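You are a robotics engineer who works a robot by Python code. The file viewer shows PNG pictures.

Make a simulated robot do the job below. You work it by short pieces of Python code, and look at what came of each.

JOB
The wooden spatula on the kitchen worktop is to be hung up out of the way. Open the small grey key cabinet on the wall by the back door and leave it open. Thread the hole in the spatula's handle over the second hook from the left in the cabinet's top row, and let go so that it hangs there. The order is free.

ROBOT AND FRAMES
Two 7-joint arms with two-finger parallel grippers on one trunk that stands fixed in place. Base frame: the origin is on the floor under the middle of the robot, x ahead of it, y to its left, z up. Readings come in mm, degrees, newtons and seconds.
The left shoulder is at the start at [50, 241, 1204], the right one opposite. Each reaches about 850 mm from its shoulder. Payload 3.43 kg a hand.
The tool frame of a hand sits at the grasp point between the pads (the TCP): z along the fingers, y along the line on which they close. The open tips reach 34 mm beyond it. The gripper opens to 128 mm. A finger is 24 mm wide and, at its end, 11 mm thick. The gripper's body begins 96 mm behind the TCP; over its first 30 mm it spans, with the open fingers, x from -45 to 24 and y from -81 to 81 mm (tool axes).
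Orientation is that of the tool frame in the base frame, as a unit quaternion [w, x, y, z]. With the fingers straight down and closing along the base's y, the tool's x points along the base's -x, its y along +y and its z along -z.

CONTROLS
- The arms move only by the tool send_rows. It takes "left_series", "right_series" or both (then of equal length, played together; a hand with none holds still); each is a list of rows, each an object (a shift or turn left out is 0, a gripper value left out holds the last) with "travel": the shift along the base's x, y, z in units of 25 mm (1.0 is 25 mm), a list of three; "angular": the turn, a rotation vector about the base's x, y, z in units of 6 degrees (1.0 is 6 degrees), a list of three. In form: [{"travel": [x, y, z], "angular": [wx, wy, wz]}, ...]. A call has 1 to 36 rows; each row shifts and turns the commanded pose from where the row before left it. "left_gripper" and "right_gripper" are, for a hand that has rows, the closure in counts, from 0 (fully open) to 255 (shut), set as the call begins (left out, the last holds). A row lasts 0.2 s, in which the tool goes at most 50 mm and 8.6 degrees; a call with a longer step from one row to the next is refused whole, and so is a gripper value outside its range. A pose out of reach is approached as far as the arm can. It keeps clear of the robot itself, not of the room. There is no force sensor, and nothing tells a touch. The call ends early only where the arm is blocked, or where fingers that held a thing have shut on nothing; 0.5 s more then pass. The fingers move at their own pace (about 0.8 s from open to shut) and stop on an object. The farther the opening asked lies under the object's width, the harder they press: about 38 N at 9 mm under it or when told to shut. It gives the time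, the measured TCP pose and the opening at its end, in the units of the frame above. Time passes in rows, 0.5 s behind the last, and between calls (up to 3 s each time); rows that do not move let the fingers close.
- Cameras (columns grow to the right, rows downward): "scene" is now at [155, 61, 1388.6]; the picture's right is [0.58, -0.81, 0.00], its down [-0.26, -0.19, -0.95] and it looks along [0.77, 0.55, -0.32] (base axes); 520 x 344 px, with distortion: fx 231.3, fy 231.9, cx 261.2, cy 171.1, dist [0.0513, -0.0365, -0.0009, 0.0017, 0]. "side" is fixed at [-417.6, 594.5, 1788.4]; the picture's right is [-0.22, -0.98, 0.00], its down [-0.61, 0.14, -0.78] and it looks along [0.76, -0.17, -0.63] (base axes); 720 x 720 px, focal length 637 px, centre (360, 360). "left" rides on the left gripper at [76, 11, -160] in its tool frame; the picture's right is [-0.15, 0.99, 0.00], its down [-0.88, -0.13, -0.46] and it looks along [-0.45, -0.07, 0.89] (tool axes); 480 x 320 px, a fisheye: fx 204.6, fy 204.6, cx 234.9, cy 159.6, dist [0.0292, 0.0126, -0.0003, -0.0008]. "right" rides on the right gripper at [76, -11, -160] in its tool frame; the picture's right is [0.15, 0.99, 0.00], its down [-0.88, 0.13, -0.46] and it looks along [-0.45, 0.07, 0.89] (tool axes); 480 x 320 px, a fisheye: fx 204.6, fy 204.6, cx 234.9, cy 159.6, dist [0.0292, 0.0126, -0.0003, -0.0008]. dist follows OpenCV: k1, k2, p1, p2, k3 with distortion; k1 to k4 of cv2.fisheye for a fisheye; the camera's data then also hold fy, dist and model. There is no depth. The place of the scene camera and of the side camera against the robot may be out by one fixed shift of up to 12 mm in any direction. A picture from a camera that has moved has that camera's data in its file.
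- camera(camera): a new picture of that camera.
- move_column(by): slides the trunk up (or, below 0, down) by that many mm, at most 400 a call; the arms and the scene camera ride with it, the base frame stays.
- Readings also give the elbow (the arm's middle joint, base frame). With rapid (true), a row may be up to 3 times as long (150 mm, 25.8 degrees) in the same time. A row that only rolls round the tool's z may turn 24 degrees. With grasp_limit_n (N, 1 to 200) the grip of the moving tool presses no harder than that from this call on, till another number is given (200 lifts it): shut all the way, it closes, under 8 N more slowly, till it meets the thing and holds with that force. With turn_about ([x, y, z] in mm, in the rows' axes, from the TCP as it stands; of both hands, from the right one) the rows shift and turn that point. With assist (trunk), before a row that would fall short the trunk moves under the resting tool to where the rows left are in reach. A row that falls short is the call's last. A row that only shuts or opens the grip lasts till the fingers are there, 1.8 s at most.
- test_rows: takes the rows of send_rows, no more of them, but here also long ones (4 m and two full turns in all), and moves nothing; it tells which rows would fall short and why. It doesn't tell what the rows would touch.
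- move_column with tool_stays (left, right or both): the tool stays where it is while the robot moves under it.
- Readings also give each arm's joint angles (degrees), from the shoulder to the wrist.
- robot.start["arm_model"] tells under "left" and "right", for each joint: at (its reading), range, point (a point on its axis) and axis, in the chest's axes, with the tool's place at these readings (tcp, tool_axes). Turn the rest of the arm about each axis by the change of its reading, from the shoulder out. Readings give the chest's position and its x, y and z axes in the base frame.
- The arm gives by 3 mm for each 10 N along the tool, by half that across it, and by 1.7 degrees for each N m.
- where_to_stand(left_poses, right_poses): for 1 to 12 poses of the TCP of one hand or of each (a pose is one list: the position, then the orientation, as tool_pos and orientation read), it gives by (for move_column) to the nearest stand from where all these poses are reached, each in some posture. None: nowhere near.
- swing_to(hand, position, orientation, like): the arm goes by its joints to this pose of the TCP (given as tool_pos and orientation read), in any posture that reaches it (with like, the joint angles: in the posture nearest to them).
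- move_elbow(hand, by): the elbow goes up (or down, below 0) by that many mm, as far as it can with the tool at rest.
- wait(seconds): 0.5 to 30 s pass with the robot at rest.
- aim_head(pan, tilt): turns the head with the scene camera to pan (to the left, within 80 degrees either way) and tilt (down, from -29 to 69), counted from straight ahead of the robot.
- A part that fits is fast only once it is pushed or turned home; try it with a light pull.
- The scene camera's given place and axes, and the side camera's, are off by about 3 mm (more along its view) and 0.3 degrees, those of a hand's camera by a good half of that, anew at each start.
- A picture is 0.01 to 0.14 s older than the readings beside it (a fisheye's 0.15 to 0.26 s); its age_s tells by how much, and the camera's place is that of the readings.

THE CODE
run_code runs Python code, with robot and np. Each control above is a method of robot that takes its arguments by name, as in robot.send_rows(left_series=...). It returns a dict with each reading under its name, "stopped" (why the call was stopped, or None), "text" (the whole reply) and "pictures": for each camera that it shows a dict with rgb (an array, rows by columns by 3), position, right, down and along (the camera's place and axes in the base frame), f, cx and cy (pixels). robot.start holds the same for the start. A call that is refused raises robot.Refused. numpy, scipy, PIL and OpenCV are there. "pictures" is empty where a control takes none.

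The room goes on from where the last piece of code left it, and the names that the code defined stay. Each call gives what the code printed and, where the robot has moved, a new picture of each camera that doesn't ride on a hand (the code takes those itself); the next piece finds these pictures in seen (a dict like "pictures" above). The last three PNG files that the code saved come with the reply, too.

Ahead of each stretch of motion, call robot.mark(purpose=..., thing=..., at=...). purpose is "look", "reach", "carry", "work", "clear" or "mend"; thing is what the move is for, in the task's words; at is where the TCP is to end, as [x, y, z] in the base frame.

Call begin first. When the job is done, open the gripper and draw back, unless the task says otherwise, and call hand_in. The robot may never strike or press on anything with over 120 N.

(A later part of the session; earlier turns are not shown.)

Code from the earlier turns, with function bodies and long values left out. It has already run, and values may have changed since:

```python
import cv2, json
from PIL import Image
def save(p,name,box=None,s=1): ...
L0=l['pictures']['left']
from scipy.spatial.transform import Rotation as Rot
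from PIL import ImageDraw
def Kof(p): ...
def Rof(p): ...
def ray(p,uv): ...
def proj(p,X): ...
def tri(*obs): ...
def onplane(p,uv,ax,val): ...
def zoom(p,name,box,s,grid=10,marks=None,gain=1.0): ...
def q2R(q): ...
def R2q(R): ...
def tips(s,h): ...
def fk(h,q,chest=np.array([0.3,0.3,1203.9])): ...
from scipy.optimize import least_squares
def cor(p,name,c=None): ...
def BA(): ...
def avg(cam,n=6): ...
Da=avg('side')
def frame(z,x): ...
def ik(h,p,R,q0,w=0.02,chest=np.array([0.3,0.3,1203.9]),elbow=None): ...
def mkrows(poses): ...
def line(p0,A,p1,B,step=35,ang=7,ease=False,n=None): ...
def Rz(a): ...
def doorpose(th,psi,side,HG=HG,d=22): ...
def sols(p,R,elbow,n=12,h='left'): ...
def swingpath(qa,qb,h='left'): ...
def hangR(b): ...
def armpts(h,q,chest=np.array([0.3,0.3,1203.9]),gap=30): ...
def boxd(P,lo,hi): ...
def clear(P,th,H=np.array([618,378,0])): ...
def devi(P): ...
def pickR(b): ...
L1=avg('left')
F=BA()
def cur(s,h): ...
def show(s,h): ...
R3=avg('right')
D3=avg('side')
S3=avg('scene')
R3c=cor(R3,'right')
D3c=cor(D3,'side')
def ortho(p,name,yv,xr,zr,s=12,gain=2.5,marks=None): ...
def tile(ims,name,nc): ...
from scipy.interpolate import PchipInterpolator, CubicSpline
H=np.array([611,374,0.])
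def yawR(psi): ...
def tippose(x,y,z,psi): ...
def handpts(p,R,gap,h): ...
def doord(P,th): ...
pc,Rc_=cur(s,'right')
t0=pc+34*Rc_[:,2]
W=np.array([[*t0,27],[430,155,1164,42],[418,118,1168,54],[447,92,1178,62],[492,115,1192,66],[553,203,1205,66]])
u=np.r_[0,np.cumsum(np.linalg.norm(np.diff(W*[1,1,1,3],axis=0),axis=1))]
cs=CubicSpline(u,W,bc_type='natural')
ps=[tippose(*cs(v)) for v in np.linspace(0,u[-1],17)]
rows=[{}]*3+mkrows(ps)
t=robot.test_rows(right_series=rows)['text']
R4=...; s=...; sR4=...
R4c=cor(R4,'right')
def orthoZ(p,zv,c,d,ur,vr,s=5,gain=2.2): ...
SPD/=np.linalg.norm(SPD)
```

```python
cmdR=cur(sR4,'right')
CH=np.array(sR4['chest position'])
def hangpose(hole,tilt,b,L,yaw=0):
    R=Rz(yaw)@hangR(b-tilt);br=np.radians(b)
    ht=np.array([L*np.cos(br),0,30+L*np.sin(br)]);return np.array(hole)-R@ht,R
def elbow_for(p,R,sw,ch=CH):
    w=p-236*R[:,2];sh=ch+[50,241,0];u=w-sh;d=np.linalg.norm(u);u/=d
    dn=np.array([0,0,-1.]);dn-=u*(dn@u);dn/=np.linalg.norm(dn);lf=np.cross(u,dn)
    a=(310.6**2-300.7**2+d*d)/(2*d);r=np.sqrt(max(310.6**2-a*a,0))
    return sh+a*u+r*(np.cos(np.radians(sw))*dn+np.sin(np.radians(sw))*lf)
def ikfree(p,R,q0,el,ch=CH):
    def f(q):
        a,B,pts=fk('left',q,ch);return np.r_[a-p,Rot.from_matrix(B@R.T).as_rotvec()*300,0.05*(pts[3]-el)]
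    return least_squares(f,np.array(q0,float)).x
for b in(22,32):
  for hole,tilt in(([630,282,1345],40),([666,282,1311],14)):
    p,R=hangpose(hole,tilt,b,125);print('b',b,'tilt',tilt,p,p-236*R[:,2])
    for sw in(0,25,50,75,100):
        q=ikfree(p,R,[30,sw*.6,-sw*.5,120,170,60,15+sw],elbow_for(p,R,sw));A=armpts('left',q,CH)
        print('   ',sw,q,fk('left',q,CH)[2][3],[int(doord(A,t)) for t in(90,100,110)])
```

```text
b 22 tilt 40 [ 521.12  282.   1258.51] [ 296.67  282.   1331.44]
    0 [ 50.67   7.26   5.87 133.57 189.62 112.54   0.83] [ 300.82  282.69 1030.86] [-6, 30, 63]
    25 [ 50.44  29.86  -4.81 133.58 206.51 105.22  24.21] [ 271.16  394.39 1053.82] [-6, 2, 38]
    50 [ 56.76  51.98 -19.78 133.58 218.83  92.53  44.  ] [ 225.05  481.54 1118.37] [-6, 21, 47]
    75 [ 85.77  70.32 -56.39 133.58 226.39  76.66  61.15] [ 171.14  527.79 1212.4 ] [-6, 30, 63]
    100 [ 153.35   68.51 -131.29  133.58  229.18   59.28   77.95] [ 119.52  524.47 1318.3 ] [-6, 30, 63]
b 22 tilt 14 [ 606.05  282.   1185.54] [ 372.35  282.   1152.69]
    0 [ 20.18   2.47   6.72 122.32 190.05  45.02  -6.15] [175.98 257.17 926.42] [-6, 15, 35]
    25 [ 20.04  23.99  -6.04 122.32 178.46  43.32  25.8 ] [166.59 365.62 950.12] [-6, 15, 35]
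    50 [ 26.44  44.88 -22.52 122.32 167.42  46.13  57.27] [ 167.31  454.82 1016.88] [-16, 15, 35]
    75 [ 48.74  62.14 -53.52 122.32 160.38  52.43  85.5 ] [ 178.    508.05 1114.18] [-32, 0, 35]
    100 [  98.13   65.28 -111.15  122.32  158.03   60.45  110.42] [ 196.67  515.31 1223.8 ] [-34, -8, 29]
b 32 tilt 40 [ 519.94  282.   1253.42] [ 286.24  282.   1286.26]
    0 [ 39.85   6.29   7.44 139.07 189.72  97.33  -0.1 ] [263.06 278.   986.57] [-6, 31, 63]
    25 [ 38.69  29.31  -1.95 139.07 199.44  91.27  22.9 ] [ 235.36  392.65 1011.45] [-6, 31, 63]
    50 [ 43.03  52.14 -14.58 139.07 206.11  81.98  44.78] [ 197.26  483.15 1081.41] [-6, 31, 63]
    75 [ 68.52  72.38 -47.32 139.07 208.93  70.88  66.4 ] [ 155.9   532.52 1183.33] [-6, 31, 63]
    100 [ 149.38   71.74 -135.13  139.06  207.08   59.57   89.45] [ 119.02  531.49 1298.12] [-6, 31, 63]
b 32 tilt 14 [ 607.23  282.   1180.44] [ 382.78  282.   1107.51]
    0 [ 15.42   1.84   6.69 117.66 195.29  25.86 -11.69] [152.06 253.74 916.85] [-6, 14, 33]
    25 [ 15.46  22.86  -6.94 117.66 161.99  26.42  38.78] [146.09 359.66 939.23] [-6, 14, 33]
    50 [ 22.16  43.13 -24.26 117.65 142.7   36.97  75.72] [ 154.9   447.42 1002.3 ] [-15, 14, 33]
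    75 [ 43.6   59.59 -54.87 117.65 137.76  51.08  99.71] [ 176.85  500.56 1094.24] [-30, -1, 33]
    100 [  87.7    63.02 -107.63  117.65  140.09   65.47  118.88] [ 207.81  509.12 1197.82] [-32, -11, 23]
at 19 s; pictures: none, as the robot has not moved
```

```python
def spatR(tilt,rho,yaw=0):
    # spatula frame: x toward the hole end, z = hole axis (away from the hand)
    return Rz(yaw)@hangR(-tilt)@Rz(rho)
def Ry(a): return Rot.from_euler('y',a,degrees=True).as_matrix()
def hangpose(hole,tilt,b,L,rho=0,yaw=0):
    R=spatR(tilt,rho,yaw)@Ry(b);br=np.radians(b)
    ht=np.array([L*np.cos(br),0,30+L*np.sin(br)]);return np.array(hole)-R@ht,R
for b,L in((30,125),(36,140)):
 for rho in(0,-15,-30):
  for hole,tilt in(([636,282,1333],35),([662,282,1312],24),([666,282,1311],13)):
    p,R=hangpose(hole,tilt,b,L,rho);print('b',b,'rho',rho,'tilt',tilt,p,p-236*R[:,2])
    for sw in(-15,5,25,50):
        q=ikfree(p,R,[30,sw*.6,-sw*.5,120,170,60,15+sw],elbow_for(p,R,sw));A=armpts('left',q,CH)
        print('   ',sw,q.round(0),fk('left',q,CH)[2][3].round(0),[int(doord(A,t)) for t in(90,100)])
```

```text
b 30 rho 0 tilt 35 [ 534.42  282.   1233.22] [ 299.32  282.   1253.79]
    -15 [ 35.  -9.  14. 138. 185.  88. -16.] [243. 200. 970.] [-5, 28]
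    5 [ 32.  10.   6. 138. 190.  85.   3.] [229. 295. 962.] [-6, 28]
    25 [ 31.  28.  -2. 138. 195.  81.  22.] [210. 386. 986.] [-6, 28]
    50 [ 35.  51. -14. 138. 198.  74.  45.] [ 182.  478. 1058.] [-6, 28]
b 30 rho 0 tilt 24 [ 581.32  282.   1194.67] [ 346.62  282.   1170.  ]
    -15 [ 22. -10.  14. 128. 193.  55. -22.] [184. 190. 934.] [-5, 20]
    5 [ 19.   7.   5. 128. 188.  52.   1.] [170. 281. 926.] [-6, 20]
    25 [ 19.  25.  -4. 128. 182.  50.  24.] [162. 370. 950.] [-6, 20]
    50 [ 25.  46. -19. 128. 173.  51.  53.] [ 158.  462. 1019.] [-8, 20]
b 30 rho 0 tilt 13 [ 609.19  282.   1180.43] [ 383.5   282.   1111.43]
    -15 [ 18. -11.  15. 118. 208.  32. -35.] [165. 190. 926.] [-5, 14]
    5 [ 16.   6.   4. 118. 189.  27.  -2.] [153. 276. 919.] [-6, 14]
    25 [ 16.  23.  -7. 118. 164.  28.  37.] [149. 360. 940.] [-6, 14]
    50 [ 23.  43. -24. 118. 145.  37.  74.] [ 157.  448. 1004.] [-15, 14]
b 30 rho -15 tilt 35 [ 537.15  245.77 1237.13] [ 304.36  215.22 1260.99]
    -15 [ 34. -17.   1. 137. 163.  84.   1.] [233. 151. 976.] [50, 85]
    5 [ 35.   1.  -7. 137. 168.  89.  19.] [245. 246. 968.] [50, 85]
    25 [ 39.  19. -16. 137. 175.  92.  37.] [250. 338. 992.] [27, 55]
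    50 [ 49.  40. -31. 137. 184.  92.  61.] [ 245.  434. 1064.] [6, 22]
b 30 rho -15 tilt 24 [ 583.26  245.77 1199.03] [ 350.19  215.22 1178.03]
    -15 [ 21. -15.   2. 128. 168.  52.   5.] [177. 161. 938.] [50, 76]
    5 [ 22.   3.  -7. 128. 164.  57.  27.] [184. 253. 930.] [50, 76]
    25 [ 26.  20. -17. 128. 162.  62.  47.] [195. 341. 954.] [47, 76]
    50 [ 37.  40. -34. 128. 162.  69.  71.] [ 210.  432. 1023.] [7, 36]
b 30 rho -15 tilt 13 [ 610.27  245.77 1185.08] [ 385.48  215.22 1120.  ]
    -15 [ 17. -14.   4. 118. 172.  28.   6.] [159. 168. 928.] [50, 70]
    5 [ 18.   3.  -7. 118. 153.  33.  39.] [164. 254. 921.] [50, 70]
    25 [ 21.  19. -18. 118. 144.  42.  64.] [176. 338. 943.] [45, 70]
    50 [ 33.  38. -37. 118. 141.  56.  86.] [ 200.  423. 1007.] [1, 37]
b 30 rho -30 tilt 35 [ 545.18  212.   1248.59] [ 319.14  153.   1282.1 ]
    -15 [ 37. -25.  -8. 130. 142.  83.  18.] [233. 108. 998.] [106, 118]
    5 [ 41.  -7. -16. 130. 150.  93.  33.] [264. 196. 990.] [106, 118]
    25 [ 47.   9. -25. 131. 160. 101.  50.] [ 287.  283. 1013.] [32, 81]
    50 [ 60.  28. -41. 131. 175. 106.  73.] [ 299.  376. 1082.] [-30, -9]
b 30 rho -30 tilt 24 [ 588.95  212.   1211.81] [ 360.67  153.   1201.58]
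    -15 [ 25. -20.  -7. 124. 145.  56.  30.] [190. 132. 955.] [106, 111]
    5 [ 28.  -3. -17. 124. 146.  66.  47.] [214. 218. 947.] [106, 111]
    25 [ 35.  13. -27. 124. 150.  76.  63.] [239. 302. 971.] [57, 95]
    50 [ 48.  31. -45. 124. 158.  86.  83.] [ 265.  387. 1039.] [-4, 10]
b 30 rho -30 tilt 13 [ 613.41  212.   1198.71] [ 391.28  153.   1145.11]
    -15 [ 20. -18.  -6. 116. 140.  34.  43.] [171. 144. 941.] [106, 112]
    5 [ 23.  -2. -16. 116. 135.  46.  63.] [191. 227. 934.] [106, 112]
    25 [ 30.  14. -28. 116. 136.  58.  78.] [216. 307. 955.] [65, 108]
    50 [ 43.  30. -47. 116. 141.  73.  96.] [ 249.  386. 1020.] [4, 26]
b 36 rho 0 tilt 35 [ 525.7  282.  1217.8] [ 289.74  282.   1213.68]
    -15 [ 25. -10.  15. 141. 190.  75. -18.] [199. 193. 941.] [-5, 30]
    5 [ 22.   8.   7. 141. 190.  72.   2.] [182. 289. 933.] [-6, 30]
    25 [ 21.  27.  -0. 141. 189.  69.  22.] [166. 381. 958.] [-6, 30]
    50 [ 23.  50. -11. 141. 187.  65.  48.] [ 149.  476. 1032.] [-6, 30]
b 36 rho 0 tilt 24 [ 575.71  282.   1177.87] [ 344.87  282.   1128.8 ]
    -15 [ 15. -11.  15. 127. 201.  42. -28.] [150. 186. 921.] [-5, 20]
    5 [ 12.   6.   5. 127. 189.  38.  -1.] [135. 276. 913.] [-6, 20]
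    25 [ 12.  24.  -4. 127. 173.  37.  29.] [129. 365. 936.] [-6, 20]
    50 [ 17.  45. -19. 127. 157.  43.  63.] [ 135.  457. 1003.] [-6, 20]
b 36 rho 0 tilt 13 [ 606.89  282.   1162.87] [ 389.65  282.   1070.65]
    -15 [ 15. -11.  15. 113. 230.  22. -56.] [147. 189. 919.] [-5, 13]
    5 [ 12.   6.   4. 113. 192.  13.  -6.] [134. 273. 913.] [-6, 13]
    25 [ 13.  22.  -8. 113. 139.  18.  60.] [133. 355. 933.] [-6, 13]
    50 [ 19.  42. -26. 113. 123.  34.  92.] [147. 441. 992.] [-13, 13]
b 36 rho -15 tilt 35 [ 528.78  241.2  1222.19] [ 295.53  205.3  1221.95]
    -15 [ 24. -17.  -2. 140. 162.  71.   3.] [187. 148. 947.] [57, 91]
    5 [ 26.   1. -10. 140. 163.  77.  22.] [202. 244. 939.] [57, 91]
    25 [ 30.  19. -18. 140. 165.  82.  40.] [214. 336. 964.] [56, 88]
    50 [ 41.  40. -33. 140. 171.  87.  63.] [ 225.  432. 1037.] [23, 41]
b 36 rho -15 tilt 24 [ 577.9   241.2  1182.77] [ 348.98  205.3  1138.02]
    -15 [ 14. -15.   0. 127. 166.  38.   9.] [142. 162. 924.] [57, 82]
    5 [ 15.   3.  -9. 127. 154.  44.  34.] [151. 252. 917.] [57, 82]
    25 [ 20.  20. -19. 127. 149.  53.  56.] [167. 339. 940.] [57, 82]
    50 [ 32.  39. -37. 127. 148.  65.  78.] [ 194.  427. 1007.] [19, 49]
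b 36 rho -15 tilt 13 [ 608.1  241.2 1168.1] [ 391.92  205.3  1080.49]
    -15 [ 13. -14.   3. 114. 163.  14.  15.] [139. 168. 922.] [57, 76]
    5 [ 14.   3.  -9. 114. 131.  24.  60.] [146. 253. 915.] [57, 76]
    25 [ 18.  19. -21. 114. 124.  37.  81.] [162. 333. 935.] [57, 76]
    50 [ 30.  36. -41. 114. 125.  55.  97.] [194. 414. 995.] [7, 44]
b 36 rho -30 tilt 35 [ 537.82  203.18 1235.09] [ 312.51  133.82 1246.2 ]
    -15 [ 27. -25. -14. 132. 137.  72.  23.] [195. 106. 971.] [119, 127]
    5 [ 33.  -8. -21. 132. 141.  84.  37.] [232. 192. 963.] [119, 127]
    25 [ 40.   8. -30. 132. 149.  95.  53.] [263. 277. 987.] [54, 98]
    50 [ 55.  26. -45. 132. 162. 104.  74.] [ 290.  367. 1057.] [-21, 3]
b 36 rho -30 tilt 24 [ 584.3   203.18 1197.16] [ 361.02  133.82 1165.07]
    -15 [ 18. -20. -11. 122. 135.  46.  40.] [161. 133. 941.] [119, 119]
    5 [ 23.  -3. -20. 122. 134.  58.  56.] [189. 217. 933.] [119, 119]
    25 [ 30.  12. -31. 122. 138.  71.  70.] [220. 297. 956.] [76, 114]
    50 [ 45.  29. -49. 122. 145.  84.  88.] [ 258.  378. 1023.] [4, 20]
b 36 rho -30 tilt 13 [ 611.64  203.18 1183.44] [ 398.58  133.82 1109.34]
    -15 [ 17. -18.  -8. 111. 118.  27.  65.] [155. 144. 934.] [119, 119]
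    5 [ 21.  -2. -19. 111. 117.  42.  79.] [177. 224. 927.] [119, 119]
    25 [ 28.  13. -31. 111. 121.  56.  90.] [207. 299. 948.] [79, 119]
    50 [ 42.  28. -51. 111. 129.  73. 103.] [ 247.  373. 1009.] [9, 33]
at 19 s; pictures: none, as the robot has not moved
```

```python
B_=30;L_=125
Rp=pickR(B_);G=F['hole']-SPD*L_
def graspTCP(zt):
    # lowest finger corner (tool x=-12,z=34) at height zt; pad contact centred at G
    c=Rp@np.array([-12,0,34.]);p=G-SPD*3-c;p[2]=zt-c[2];return p
pc,Rl=cur(s,'left');p=graspTCP(909)+[0,0,30]-SPD*8
ps=line(pc,Rl,p,Rp,n=6)
robot.mark(purpose='reach',thing='wooden spatula',at=[float(v) for v in graspTCP(909)])
L1b=avg('left')
s=robot.send_rows(left_series=mkrows(ps),left_gripper=175,grasp_limit_n=200);show(s,'left');print(p)
L2=avg('left');sL2=s;save(L2,'a.png',s=2.5)
```

```text
stopped None t 21.0 chest [-0.5, 0.3, 1207.7]
  tool_pos [331.7, 764.1, 974.1]
  orientation [-0.19, 0.657, 0.708, 0.175]
  finger_gap 40.0
  joint angles [53.6, 23.8, 61.1, 77.7, 130.8, 88.9, 13.0]
  elbow [280.3, 381.5, 1047.8]
[331.31 763.94 974.44]
at 21 s; pictures: scene, side, a.png
```

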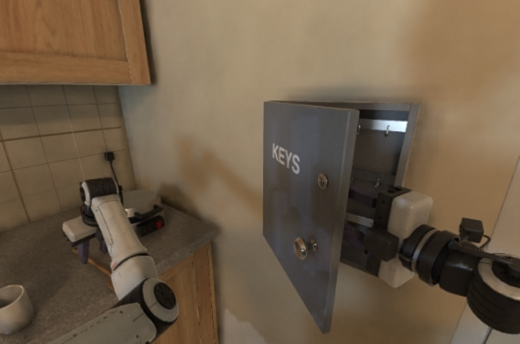

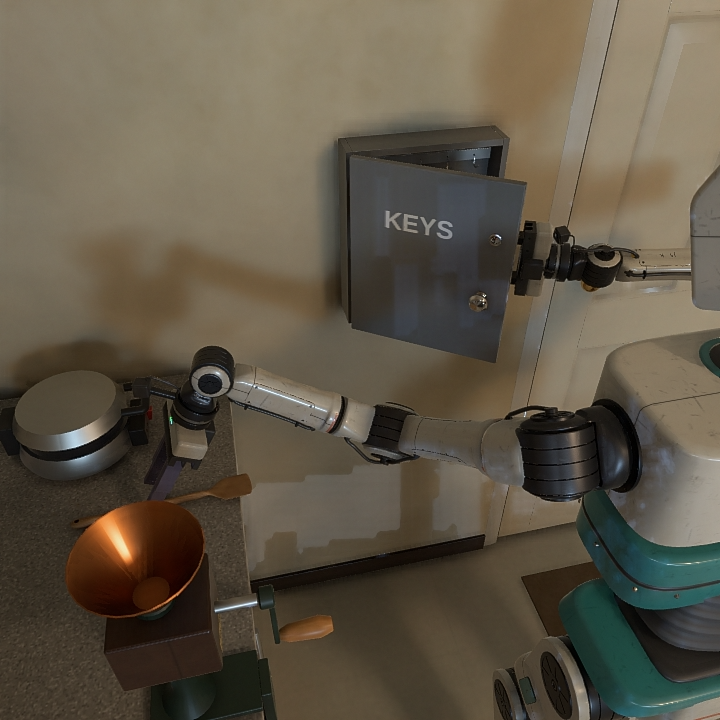

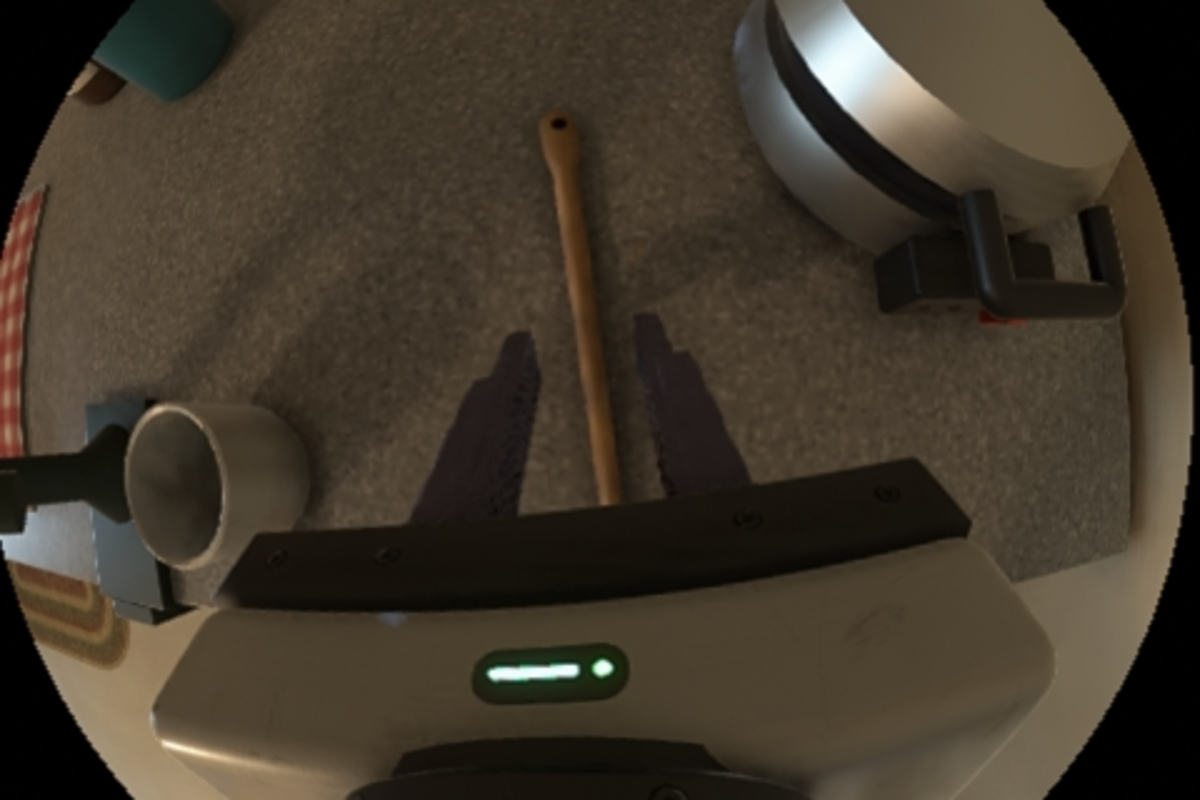

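```python
from scipy.ndimage import gaussian_filter as gf
from scipy.optimize import minimize
def samp(p,X):
    uv=proj(p,X.reshape(-1,3)).astype(np.float32)
    return cv2.remap(p['rgb'].astype(np.float32).mean(2),uv[:,0].reshape(X.shape[:2]),uv[:,1].reshape(X.shape[:2]),cv2.INTER_CUBIC)
def ncc(pa,pb,z,sh,reg,mask):
    X,Y=np.meshgrid(np.arange(reg[0],reg[1],1.),np.arange(reg[2],reg[3],1.));P=np.dstack([X,Y,np.full_like(X,z)])
    a=samp(pa,P);b=samp(pb,P+[sh[0],sh[1],0]);m=mask(X,Y)
    a=(gf(a,1)-gf(a,4))[m];b=(gf(b,1)-gf(b,4))[m];return (a*b).mean()/a.std()/b.std()
L2c=cor(L2,'left')
mk=lambda X,Y:(np.abs(X-325)>28)&((X<395)|(Y<830))
for nm,o in(('L1',L1),('L1b',L1b)):
    oc=cor(o,'left')
    best=max((ncc(L2c,oc,z,(0,dy),(180,440,795,940),mk),z,dy) for z in range(898,921,3) for dy in(-3,0,3))
    r=minimize(lambda v:-ncc(L2c,oc,v[0],v[1:],(180,440,795,940),mk),[best[1],0,best[2]],method='Nelder-Mead',options={'initial_simplex':np.array([best[1],0,best[2]])+np.r_[np.zeros((1,3)),np.eye(3)],'xatol':.05,'fatol':1e-3});print(nm,r.x,-r.fun)
D5=avg('side');D5c=cor(D5,'side')
print('side',[(z,round(ncc(L2c,cor(Da,'side'),z,(0,0),(355,430,790,840),lambda X,Y:X>0),2)) for z in range(900,920)])
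print('L0',[(z,round(ncc(L2c,cor(L0,'left'),z,(0,0),(180,440,795,940),mk),2)) for z in range(900,920)])
zoom(D5,'a.png',(130,440,210,510),12,10,gain=2,marks=None)
zoom(D5c,'a.png',(130,440,210,510),12,10,gain=2,marks=tips(s,'left'))
tile([orthoZ(L2c,z,F['hole'],SPD,(-200,20),(-30,30),s=6) for z in(919,915)],'b.png',1)
```

```text
L1 [896.98  -0.37   1.94] 0.9038567543029785
L1b [905.26  -0.13   0.86] 0.9373247027397156
side [(900, np.float32(-0.09)), (901, np.float32(-0.1)), (902, np.float32(-0.09)), (903, np.float32(-0.05)), (904, np.float32(0.04)), (905, np.float32(0.19)), (906, np.float32(0.37)), (907, np.float32(0.55)), (908, np.float32(0.66)), (909, np.float32(0.68)), (910, np.float32(0.61)), (911, np.float32(0.46)), (912, np.float32(0.29)), (913, np.float32(0.13)), (914, np.float32(0.01)), (915, np.float32(-0.06)), (916, np.float32(-0.09)), (917, np.float32(-0.08)), (918, np.float32(-0.06)), (919, np.float32(-0.04))]
L0 [(900, np.float32(0.2)), (901, np.float32(0.25)), (902, np.float32(0.29)), (903, np.float32(0.32)), (904, np.float32(0.35)), (905, np.float32(0.37)), (906, np.float32(0.37)), (907, np.float32(0.37)), (908, np.float32(0.35)), (909, np.float32(0.32)), (910, np.float32(0.29)), (911, np.float32(0.25)), (912, np.float32(0.2)), (913, np.float32(0.16)), (914, np.float32(0.12)), (915, np.float32(0.09)), (916, np.float32(0.06)), (917, np.float32(0.03)), (918, np.float32(0.01)), (919, np.float32(-0.0))]
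at 21 s; pictures: a.png, b.png
```

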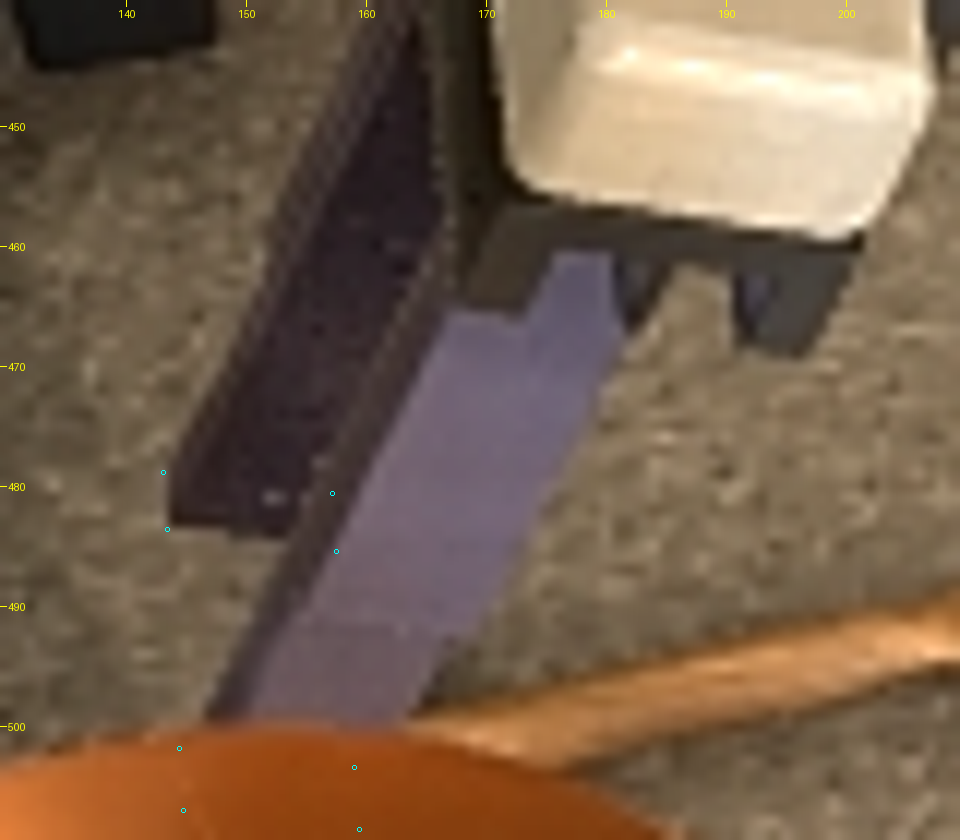

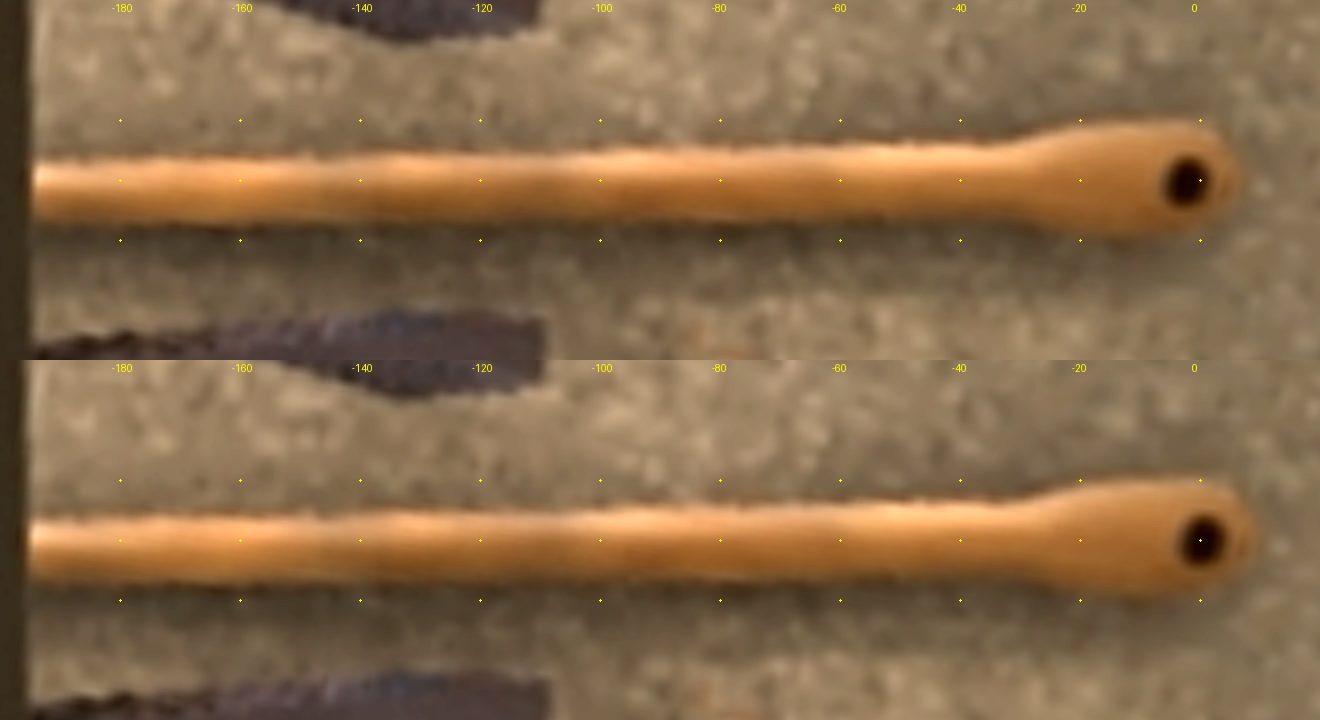

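```python
G=G+np.cross(SPD,[0,0,1])*1.3
pc,Rl=cur(s,'left');p=graspTCP(907.7)
ps=[(pc+(p-pc)*t,Rp) for t in(0,.3,.6,.8,.93,1)]
s=robot.send_rows(left_series=mkrows(ps));show(s,'left');print(p)
L3=avg('left')
s=robot.send_rows(left_series=[{}],left_gripper=255,grasp_limit_n=36);show(s,'left')
L4=avg('left');sL4=s
zoom(L3,'a.png',(170,20,300,200),5,10,gain=2.2);zoom(L4,'b.png',(170,20,300,200),5,10,gain=2.2)
```

```text
stopped None t 22.3 chest [-0.2, -1.3, 1208.7]
  tool_pos [332.2, 770.7, 945.9]
  orientation [-0.189, 0.657, 0.708, 0.177]
  finger_gap 40.0
  joint angles [51.5, 23.6, 63.7, 74.9, 131.9, 84.6, 14.5]
  elbow [270.6, 382.9, 1040.6]
[332.05 772.01 943.14]
stopped None t 23.0 chest [-0.2, -1.3, 1208.6]
  tool_pos [331.8, 770.6, 945.9]
  orientation [-0.189, 0.659, 0.705, 0.178]
  finger_gap 10.1
  joint angles [51.3, 23.4, 63.8, 75.4, 132.3, 84.5, 13.8]
  elbow [272.4, 379.6, 1040.8]
at 23 s; pictures: scene, side, a.png, b.png
```

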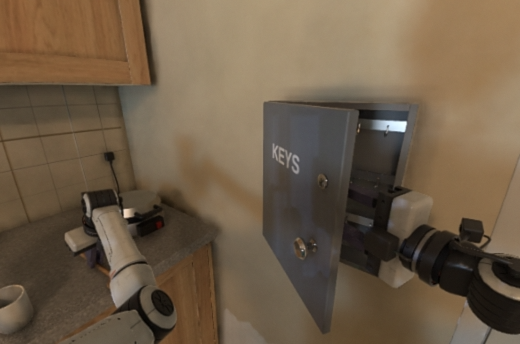

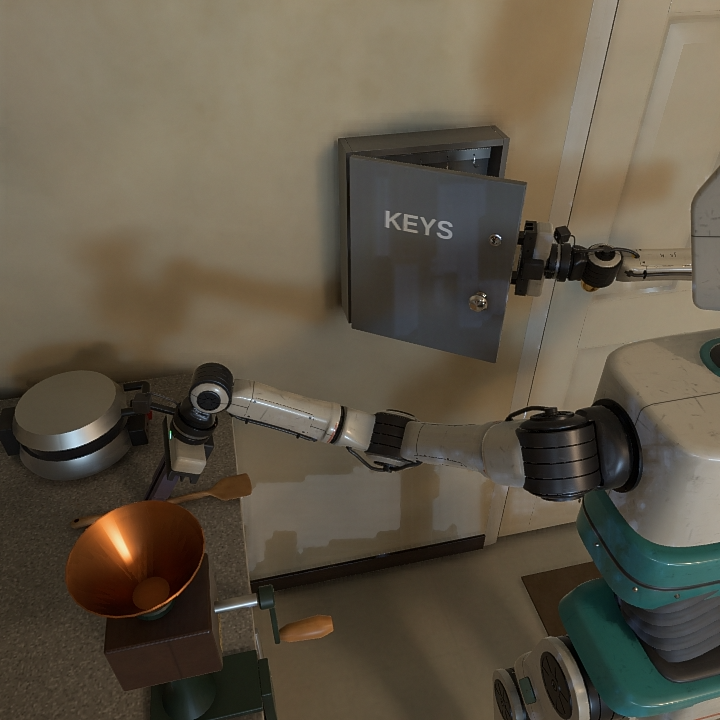

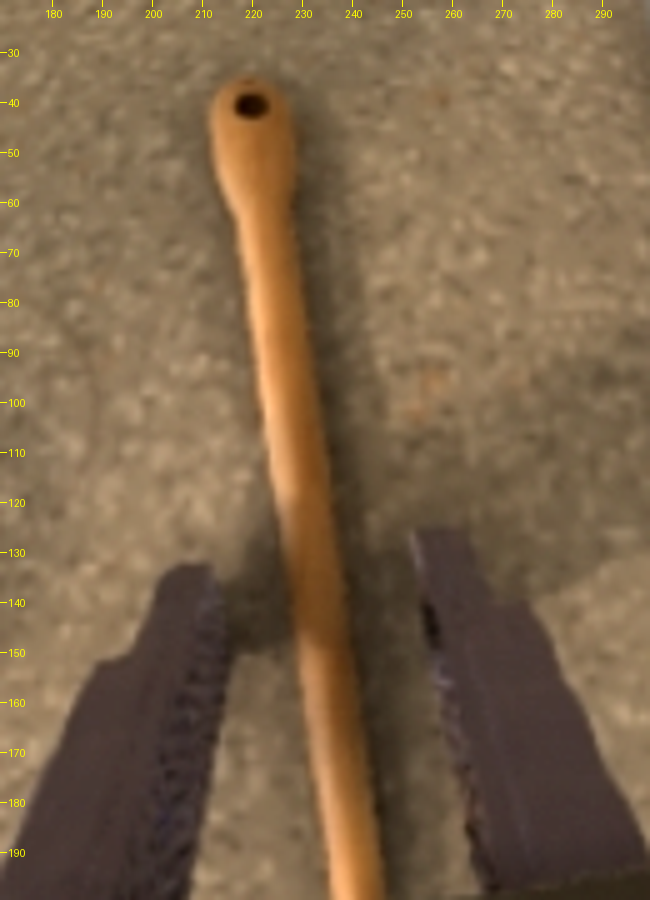

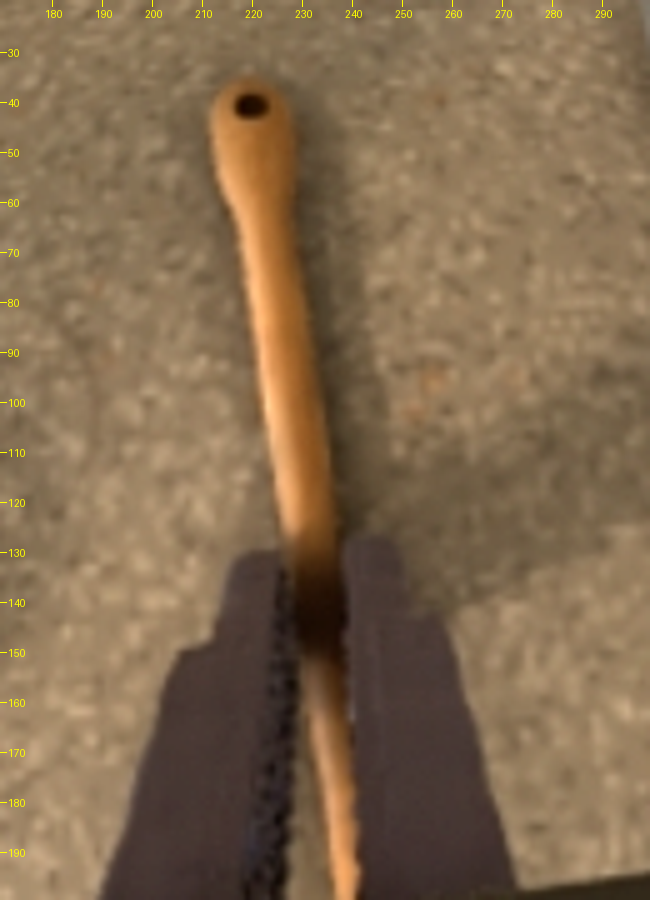

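```python
cmdL=(p-np.array([0.4,0.2,-0.3]),Rp)
pg,Rg=cur(sL4,'left')
L4c=cor(L4,'left');hw=onplane(L4c,(219.7,40.7),2,920.5);HT=Rg.T@(hw-pg);print('hole top in tool',HT,hw)
def spatpts(p,R):
    Rs=R@Ry(-B_);h=p+R@HT
    Lp=[[u,0,5,6] for u in np.linspace(5,-220,16)]+[[u,v,6,3] for u in(-245,-289) for v in(-27,0,27)]
    Lp=np.array(Lp);return np.c_[h+Lp[:,:3]@Rs.T,Lp[:,3]]
pE,RE=hangpose([636,282,1333],35,30,125,-25)
def curve(W,Ra,Rb,n,ease=True):
    W=np.array(W,float);rv=Rot.from_matrix(Rb@Ra.T).as_rotvec()
    u=np.r_[0,np.cumsum(np.linalg.norm(np.diff(W*[1,1,1,np.linalg.norm(rv)*250],axis=0),axis=1))]
    cs=PchipInterpolator(u,W);t=np.linspace(0,1,n+1)
    if ease: t=0.4*t+0.6*(3*t**2-2*t**3)
    return [(w[:3],Rot.from_rotvec(rv*w[3]).as_matrix()@Ra) for w in cs(t*u[-1])]
W=[[*cmdL[0],0],[334,762,985,0.02],[355,680,990,0.2],[405,520,925,0.5],[455,380,880,0.78],[495,275,870,1]]
ps=curve(W,Rp,RE,26)
def sim(ps,q,th,h='left',ch=None,every=2):
    ch=np.array(s['chest position']) if ch is None else ch
    for i,(a,B) in enumerate(ps):
        q,e=ik(h,a,B,q,chest=ch)
        if i%every==0 or i==len(ps)-1:
            A=armpts(h,q,ch,12);ca=clear(A,th)
            x=''
            if h=='left':
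                sp=spatpts(a,B);x=('spat',int(doord(sp,th)),clear(sp,th)['top'])
            print(i,a.round(0),q.round(0),round(e,1),fk(h,q,ch)[2][3].round(0),'arm',int(doord(A,th)),ca['top'],ca['crank'],x)
    return q
qe=sim(ps,np.array(s['left_joint angles']),36)
print([ (int(doord(armpts('left',qe,CH,12),t)),int(doord(spatpts(*ps[-1]),t))) for t in(50,70,90)])
print(robot.test_rows(left_series=mkrows(ps))['text'])
```

```text
hole top in tool [104.08  -0.03  89.73] [322.78 905.35 920.5 ]
0 [332. 772. 943.] [ 51.  24.  64.  75. 132.  84.  14.] 0.0 [ 271.  381. 1043.] arm 228 0 201 ('spat', 358, -5)
2 [333. 767. 977.] [ 54.  24.  62.  78. 131.  88.  12.] 0.0 [ 279.  382. 1054.] arm 223 33 203 ('spat', 346, 27)
4 [337. 749. 987.] [ 53.  21.  61.  85. 133.  90.   8.] 0.0 [ 283.  365. 1046.] arm 210 43 210 ('spat', 333, 36)
6 [348. 707. 990.] [ 50.  12.  62.  99. 139.  90.   2.] 0.0 [ 284.  323. 1022.] arm 184 46 216 ('spat', 309, 35)
8 [361. 660. 988.] [ 45.   3.  62. 111. 146.  90.  -2.] 0.0 [276. 275. 999.] arm 163 44 213 ('spat', 286, 35)
10 [375. 611. 970.] [ 40.  -7.  62. 121. 153.  85.  -4.] 0.0 [255. 221. 976.] arm 157 28 213 ('spat', 266, 27)
12 [392. 560. 943.] [ 32. -18.  62. 126. 162.  76.  -6.] 0.0 [218. 161. 959.] arm 181 47 218 ('spat', 255, 19)
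14 [409. 508. 921.] [ 15. -23.  47. 129. 164.  66.   6.] 16.9 [140. 132. 931.] arm 167 101 246 ('spat', 244, 27)
16 [427. 457. 901.] [-22.  32.   6. 129. 164.  65.  81.] 1.1 [-30. 406. 959.] arm 158 147 72 ('spat', 219, 65)
18 [444. 409. 886.] [-22.  28.  -2. 126. 152.  56.  84.] 0.0 [-34. 383. 946.] arm 142 195 98 ('spat', 169, 122)
20 [461. 365. 878.] [-21.  24.  -7. 122. 140.  48.  87.] 0.0 [-33. 362. 935.] arm 130 224 122 ('spat', 119, 178)
22 [475. 327. 873.] [-19.  20. -11. 118. 130.  41.  90.] 0.0 [-29. 344. 926.] arm 122 241 142 ('spat', 84, 228)
24 [487. 296. 871.] [-18.  18. -13. 114. 121.  36.  94.] 0.0 [-23. 329. 920.] arm 119 255 157 ('spat', 65, 269)
26 [495. 275. 870.] [-17.  16. -15. 111. 115.  32.  98.] 0.0 [-18. 321. 916.] arm 117 264 167 ('spat', 59, 298)
[(74, 59), (24, 61), (84, 64)]
left hand would fall short: row 17, 18, 19, 20, 21, 22, 23, 24, 25, 26 (row 17: the arm would meet the robot's body; short by 17.0 mm and 3.0 degrees; another posture of the arm reaches the last pose; with assist the robot looks for a place from which the rows are in reach)
at 23 s; pictures: scene, side
```

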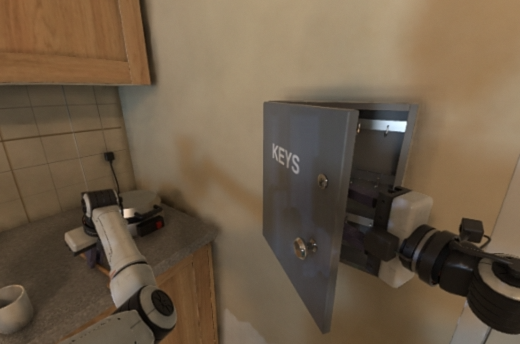

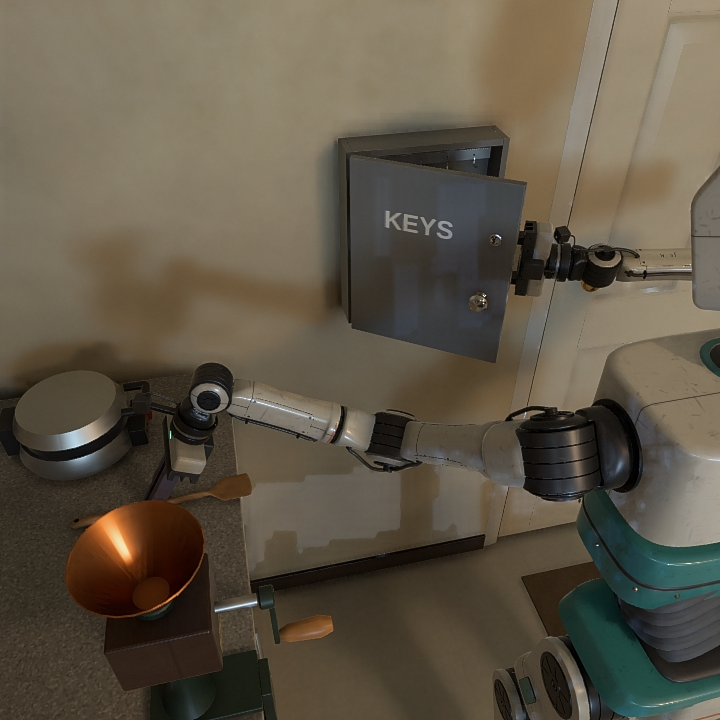

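```python
def ypr(y,pi,r): return Rz(y)@hangR(pi)@Rz(r)
def toypr(R):
    z=R[:,2];y=np.degrees(np.arctan2(z[1],z[0]));pi=np.degrees(np.arcsin(z[2]));M=(Rz(y)@hangR(pi)).T@R
    return [y,pi,np.degrees(np.arctan2(M[1,0],M[0,0]))]
def curve6(W,n,ease=0.6):
    W=np.array(W,float);u=np.r_[0,np.cumsum(np.linalg.norm(np.diff(W*[1,1,1,4,4,3],axis=0),axis=1))]
    cs=PchipInterpolator(u,W);t=np.linspace(0,1,n+1);t=(1-ease)*t+ease*(3*t**2-2*t**3)
    return [(w[:3],ypr(*w[3:])) for w in cs(t*u[-1])]
print(toypr(Rp),toypr(RE))
qa=np.array([50,12,62,99,139,90,2.]);qb=np.array([-17,16,-15,111,115,32,98.])
for t in np.linspace(0,1,6):
    a,B,_=fk('left',qa+(qb-qa)*t,CH);print(a.round(0),np.round(toypr(B)))
W=[[*cmdL[0],*toypr(Rp)],[336,764,985,92,-59,0],[385,700,990,78,-52,-2],[460,570,925,55,-38,-8],[495,420,875,33,-22,-16],[505,275,865,*toypr(RE)]]
ps=curve6(W,26)
qe=sim(ps,np.array(s['left_joint angles']),36)
print([ (int(doord(armpts('left',qe,CH,12),t)),int(doord(spatpts(*ps[-1]),t))) for t in(50,60,70,80,90)])
print(robot.test_rows(left_series=mkrows(ps))['text'])
```

```text
[np.float64(94.01270503563995), np.float64(-60.00000000000001), np.float64(1.4498430008641195e-14)] [np.float64(12.2978630695146), np.float64(-7.21135362122374), np.float64(-20.423035697181394)]
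[351. 708. 993.] [ 74. -55. -12.]
[ 363.  726. 1044.] [ 87. -32.  -4.]
[ 423.  689. 1074.] [ 80. -12.  -4.]
[ 497.  593. 1050.] [62.  1. -6.]
[534. 448. 971.] [37.  1. -9.]
[495. 274. 868.] [ 12.  -8. -21.]
0 [332. 772. 943.] [ 51.  24.  64.  75. 132.  84.  14.] 0.0 [ 271.  381. 1043.] arm 228 0 201 ('spat', 358, -5)
2 [334. 767. 978.] [ 54.  24.  61.  77. 131.  88.  12.] 0.0 [ 279.  382. 1054.] arm 223 34 203 ('spat', 347, 28)
4 [345. 752. 987.] [ 53.  21.  60.  83. 132.  89.   8.] 0.0 [ 283.  367. 1046.] arm 211 44 210 ('spat', 333, 35)
6 [374. 715. 990.] [ 50.  13.  57.  92. 135.  88.   4.] 0.0 [ 284.  328. 1025.] arm 187 47 225 ('spat', 304, 31)
8 [402. 675. 985.] [ 46.   6.  55. 100. 139.  85.   2.] 0.0 [ 277.  287. 1002.] arm 169 43 235 ('spat', 279, 27)
10 [430. 631. 961.] [ 39.  -3.  53. 106. 144.  78.   2.] 0.0 [256. 240. 976.] arm 165 20 242 ('spat', 262, 11)
12 [455. 584. 931.] [ 32. -11.  51. 110. 149.  68.   2.] 0.0 [221. 194. 954.] arm 160 19 246 ('spat', 253, 2)
14 [472. 532. 909.] [ 23. -19.  48. 114. 155.  57.   2.] 0.0 [180. 153. 940.] arm 135 70 246 ('spat', 245, 13)
16 [486. 478. 889.] [ 12. -23.  41. 115. 161.  46.   5.] 0.0 [127. 131. 928.] arm 121 124 246 ('spat', 209, 48)
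18 [494. 426. 876.] [  0. -21.  30. 115. 164.  36.  12.] 0.0 [ 69. 136. 916.] arm 116 177 246 ('spat', 163, 109)
20 [499. 377. 870.] [ -8. -18.  21. 114. 164.  27.  19.] 0.0 [ 28. 149. 912.] arm 114 226 246 ('spat', 114, 169)
22 [503. 334. 867.] [-13. -17.  15. 112. 164.  18.  23.] 0.0 [  3. 157. 913.] arm 114 270 246 ('spat', 80, 223)
24 [505. 299. 865.] [-15. -15.  11. 110. 164.  12.  25.] 0.0 [-11. 163. 914.] arm 116 295 246 ('spat', 68, 266)
26 [505. 275. 865.] [-17. -14.   8. 109. 164.   7.  26.] 0.0 [-18. 168. 914.] arm 117 311 246 ('spat', 64, 297)
[(72, 65), (38, 66), (29, 67), (49, 68), (87, 68)]
left hand would fall short: row 26 (row 26: the arm would meet the robot's body; short by 10.0 mm and 2.0 degrees; another posture of the arm reaches the last pose; with assist the robot looks for a place from which the rows are in reach)
at 23 s; pictures: scene, side
```

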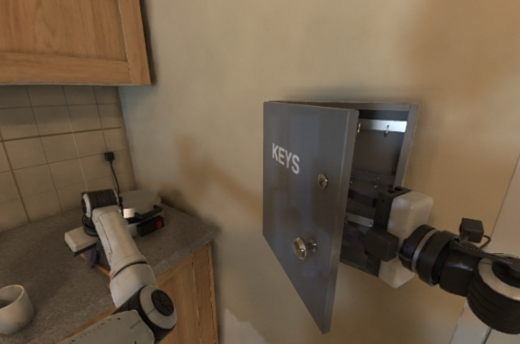

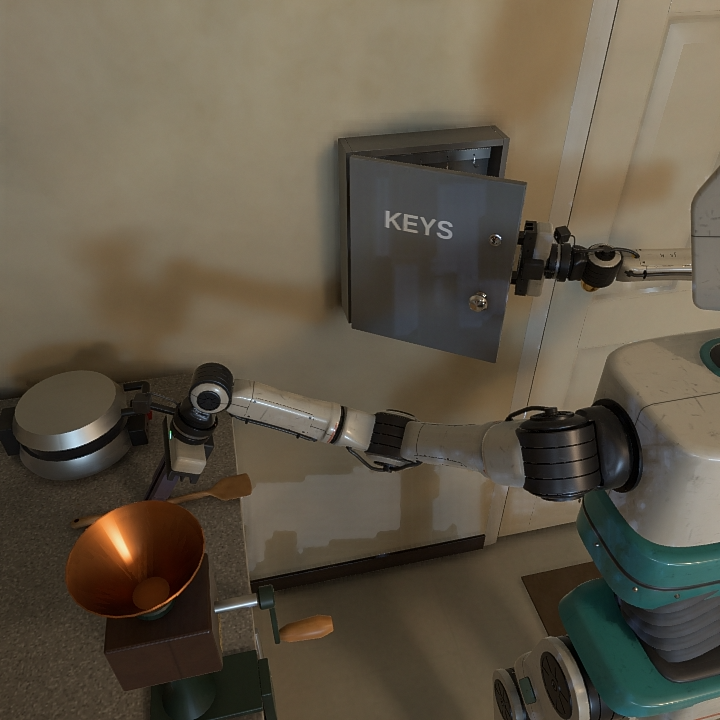

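```python
W=[[*cmdL[0],*toypr(Rp)],[334,764,985,93,-60,0],[355,670,1000,80,-56,-4]]
ps=curve6(W,9)
qa=sim(ps,np.array(s['left_joint angles']),36,every=3)
pW=np.array([490,265,860.]);RW=ypr(16,-10,-20)
for sw in(0,15,30,45):
    qb=ikfree(pW,RW,[-17,16,-15,111,115,32,98.],elbow_for(pW,RW,sw))
    qs=[qa+(qb-qa)*t for t in np.linspace(0,1,25)];fs=[fk('left',q,CH) for q in qs]
    ca=[clear(armpts('left',q,CH,12),36) for q in qs];cp=[clear(spatpts(f[0],f[1]),36) for f in fs]
    cab=min(boxd(spatpts(f[0],f[1]),[630,80,1020],[700,380,1380]).min() for f in fs)
    print(sw,qb.round(0),fs[-1][2][3].round(0),'dev',int(devi(np.array([f[0] for f in fs]))),{k:min(c[k] for c in ca) for k in ca[0]},'\n   spat',{k:min(c[k] for c in cp) for k in cp[0]},int(cab))
```

```text
0 [332. 772. 943.] [ 51.  24.  64.  75. 132.  84.  14.] 0.0 [ 271.  381. 1043.] arm 228 0 201 ('spat', 358, -5)
3 [334. 763. 986.] [ 55.  24.  61.  78. 131.  90.  11.] 0.0 [ 281.  382. 1058.] arm 221 42 204 ('spat', 341, 36)
6 [344. 721. 998.] [ 53.  17.  59.  90. 132.  93.   6.] 0.0 [ 288.  347. 1040.] arm 195 54 218 ('spat', 313, 46)
9 [ 355.  670. 1000.] [ 49.   8.  57. 103. 134.  95.   2.] 0.0 [ 287.  302. 1018.] arm 169 57 229 ('spat', 285, 48)
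0 [-18.   3. -10. 111. 115.  29.  87.] [-29. 256. 910.] dev 106 {'door': 77, 'wall': 138, 'top': 58, 'grind': 178, 'crank': 215, 'mug': 131, 'waf': 77, 'cup': 307} 
   spat {'door': 42, 'wall': 91, 'top': 42, 'grind': 240, 'crank': 281, 'mug': 163, 'waf': 30, 'cup': 310} 50
15 [-15.  15. -19. 111. 115.  40.  96.] [-11. 316. 915.] dev 130 {'door': 57, 'wall': 129, 'top': 58, 'grind': 178, 'crank': 172, 'mug': 131, 'waf': 74, 'cup': 307} 
   spat {'door': 31, 'wall': 87, 'top': 50, 'grind': 240, 'crank': 281, 'mug': 162, 'waf': 41, 'cup': 279} 40
30 [-10.  26. -30. 111. 118.  52. 104.] [ 19. 369. 929.] dev 161 {'door': 35, 'wall': 117, 'top': 58, 'grind': 178, 'crank': 117, 'mug': 131, 'waf': 75, 'cup': 306} 
   spat {'door': 17, 'wall': 81, 'top': 50, 'grind': 240, 'crank': 281, 'mug': 164, 'waf': 41, 'cup': 250} 28
45 [ -1.  36. -43. 111. 122.  62. 112.] [ 59. 412. 951.] dev 200 {'door': 10, 'wall': 103, 'top': 58, 'grind': 177, 'crank': 72, 'mug': 131, 'waf': 78, 'cup': 304} 
   spat {'door': 2, 'wall': 74, 'top': 50, 'grind': 240, 'crank': 281, 'mug': 165, 'waf': 41, 'cup': 226} 15
at 23 s; pictures: none, as the robot has not moved
```

```python
W=[[*cmdL[0],*toypr(Rp)],[334,764,985,93,-60,0],[362,625,995,73,-54,-6]]
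ps=curve6(W,10)
qa=sim(ps,np.array(s['left_joint angles']),36,every=5)
pW=np.array([480,265,850.]);RW=ypr(16,-12,-20)
ok=True
for sw in(0,15,35):
    qb=ikfree(pW,RW,[-17,16,-15,111,115,32,98.],elbow_for(pW,RW,sw))
    qs=[qa+(qb-qa)*t for t in np.linspace(0,1,25)];fs=[fk('left',q,CH) for q in qs]
    ca=[clear(armpts('left',q,CH,12),36) for q in qs];cp=[clear(spatpts(f[0],f[1]),36) for f in fs]
    m=min(min(c.values()) for c in ca+cp);ok&=m>20
    print(sw,qb.round(0),'dev',int(devi(np.array([f[0] for f in fs]))),{k:min(c[k] for c in ca) for k in ca[0]},'\n   spat',{k:min(c[k] for c in cp) for k in cp[0]})
assert ok
robot.mark(purpose='carry',thing='wooden spatula',at=[float(v) for v in pW])
s=robot.send_rows(left_series=mkrows(ps));show(s,'left')
L5=avg('left');zoom(L5,'a.png',(170,20,300,200),5,10,gain=2.2)
```

```text
0 [332. 772. 943.] [ 51.  24.  64.  75. 132.  84.  14.] 0.0 [ 271.  381. 1043.] arm 228 0 201 ('spat', 358, -5)
5 [341. 734. 991.] [ 53.  19.  60.  87. 132.  92.   7.] 0.0 [ 286.  357. 1044.] arm 203 48 214 ('spat', 322, 41)
10 [362. 625. 995.] [ 45.   1.  55. 113. 136.  95.  -2.] 0.0 [278. 261. 999.] arm 153 52 226 ('spat', 267, 47)
0 [-20.   4. -10. 112. 117.  30.  85.] dev 99 {'door': 78, 'wall': 148, 'top': 54, 'grind': 188, 'crank': 220, 'mug': 148, 'waf': 116, 'cup': 350} 
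   spat {'door': 53, 'wall': 98, 'top': 48, 'grind': 253, 'crank': 280, 'mug': 178, 'waf': 19, 'cup': 337}
15 [-17.  16. -20. 112. 117.  41.  95.] dev 122 {'door': 59, 'wall': 138, 'top': 54, 'grind': 188, 'crank': 169, 'mug': 148, 'waf': 113, 'cup': 350} 
   spat {'door': 41, 'wall': 94, 'top': 48, 'grind': 253, 'crank': 280, 'mug': 178, 'waf': 25, 'cup': 308}
35 [ -9.  30. -34. 112. 121.  56. 106.] dev 165 {'door': 27, 'wall': 120, 'top': 54, 'grind': 188, 'crank': 97, 'mug': 148, 'waf': 113, 'cup': 349} 
   spat {'door': 22, 'wall': 85, 'top': 48, 'grind': 254, 'crank': 280, 'mug': 179, 'waf': 23, 'cup': 276}
Traceback (most recent call last):
  File "code31", line 13, in <module>
    assert ok
           ^^
AssertionError
at 23 s; pictures: none, as the robot has not moved
```

```python
print('waffle handle',tri((cor(L1b,'left'),(370,100)),(L2c,(394,122)),(D5c,(146,408))))
W=[[*cmdL[0],*toypr(Rp)],[334,764,985,93,-60,0],[365,600,992,71,-52,-7]]
ps=curve6(W,10)
qa=sim(ps,np.array(s['left_joint angles']),36,every=5)
ok=True
for sw in(0,15,35):
    qb=ikfree(pW,RW,[-17,16,-15,111,115,32,98.],elbow_for(pW,RW,sw))
    qs=[qa+(qb-qa)*t for t in np.linspace(0,1,25)];fs=[fk('left',q,CH) for q in qs]
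    ca=[clear(armpts('left',q,CH,12),36) for q in qs];cp=[clear(spatpts(f[0],f[1]),36) for f in fs]
    m=min(min(c.values()) for c in ca+cp);ok&=m>20;print(sw,m,min(c['waf'] for c in cp))
t=robot.test_rows(left_series=mkrows(ps))['text'];print(t)
assert ok and t.startswith('every')
robot.mark(purpose='carry',thing='wooden spatula',at=[float(v) for v in pW])
s=robot.send_rows(left_series=mkrows(ps));show(s,'left')
L5=avg('left');zoom(L5,'a.png',(170,20,300,200),5,10,gain=2.2)
```

```text
waffle handle (array([ 470.17,  779.35, 1010.1 ]), array([1.98, 2.74, 1.29]))
0 [332. 772. 943.] [ 51.  24.  64.  75. 132.  84.  14.] 0.0 [ 271.  381. 1043.] arm 228 0 201 ('spat', 358, -5)
5 [342. 726. 990.] [ 52.  17.  59.  89. 132.  92.   7.] 0.0 [ 286.  350. 1039.] arm 198 46 217 ('spat', 318, 39)
10 [365. 600. 992.] [ 43.  -4.  53. 118. 136.  94.  -1.] 0.0 [269. 234. 989.] arm 148 52 226 ('spat', 256, 47)
0 27 27
15 28 28
35 22 29
every row is in reach
stopped None t 25.5 chest [0.4, -0.2, 1208.4]
  tool_pos [365.9, 599.2, 993.9]
  orientation [-0.173, 0.734, 0.596, 0.278]
  finger_gap 10.0
  joint angles [42.7, -4.4, 53.2, 118.0, 136.3, 93.9, -0.8]
  elbow [267.0, 233.5, 986.5]
at 25 s; pictures: scene, side, a.png
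```

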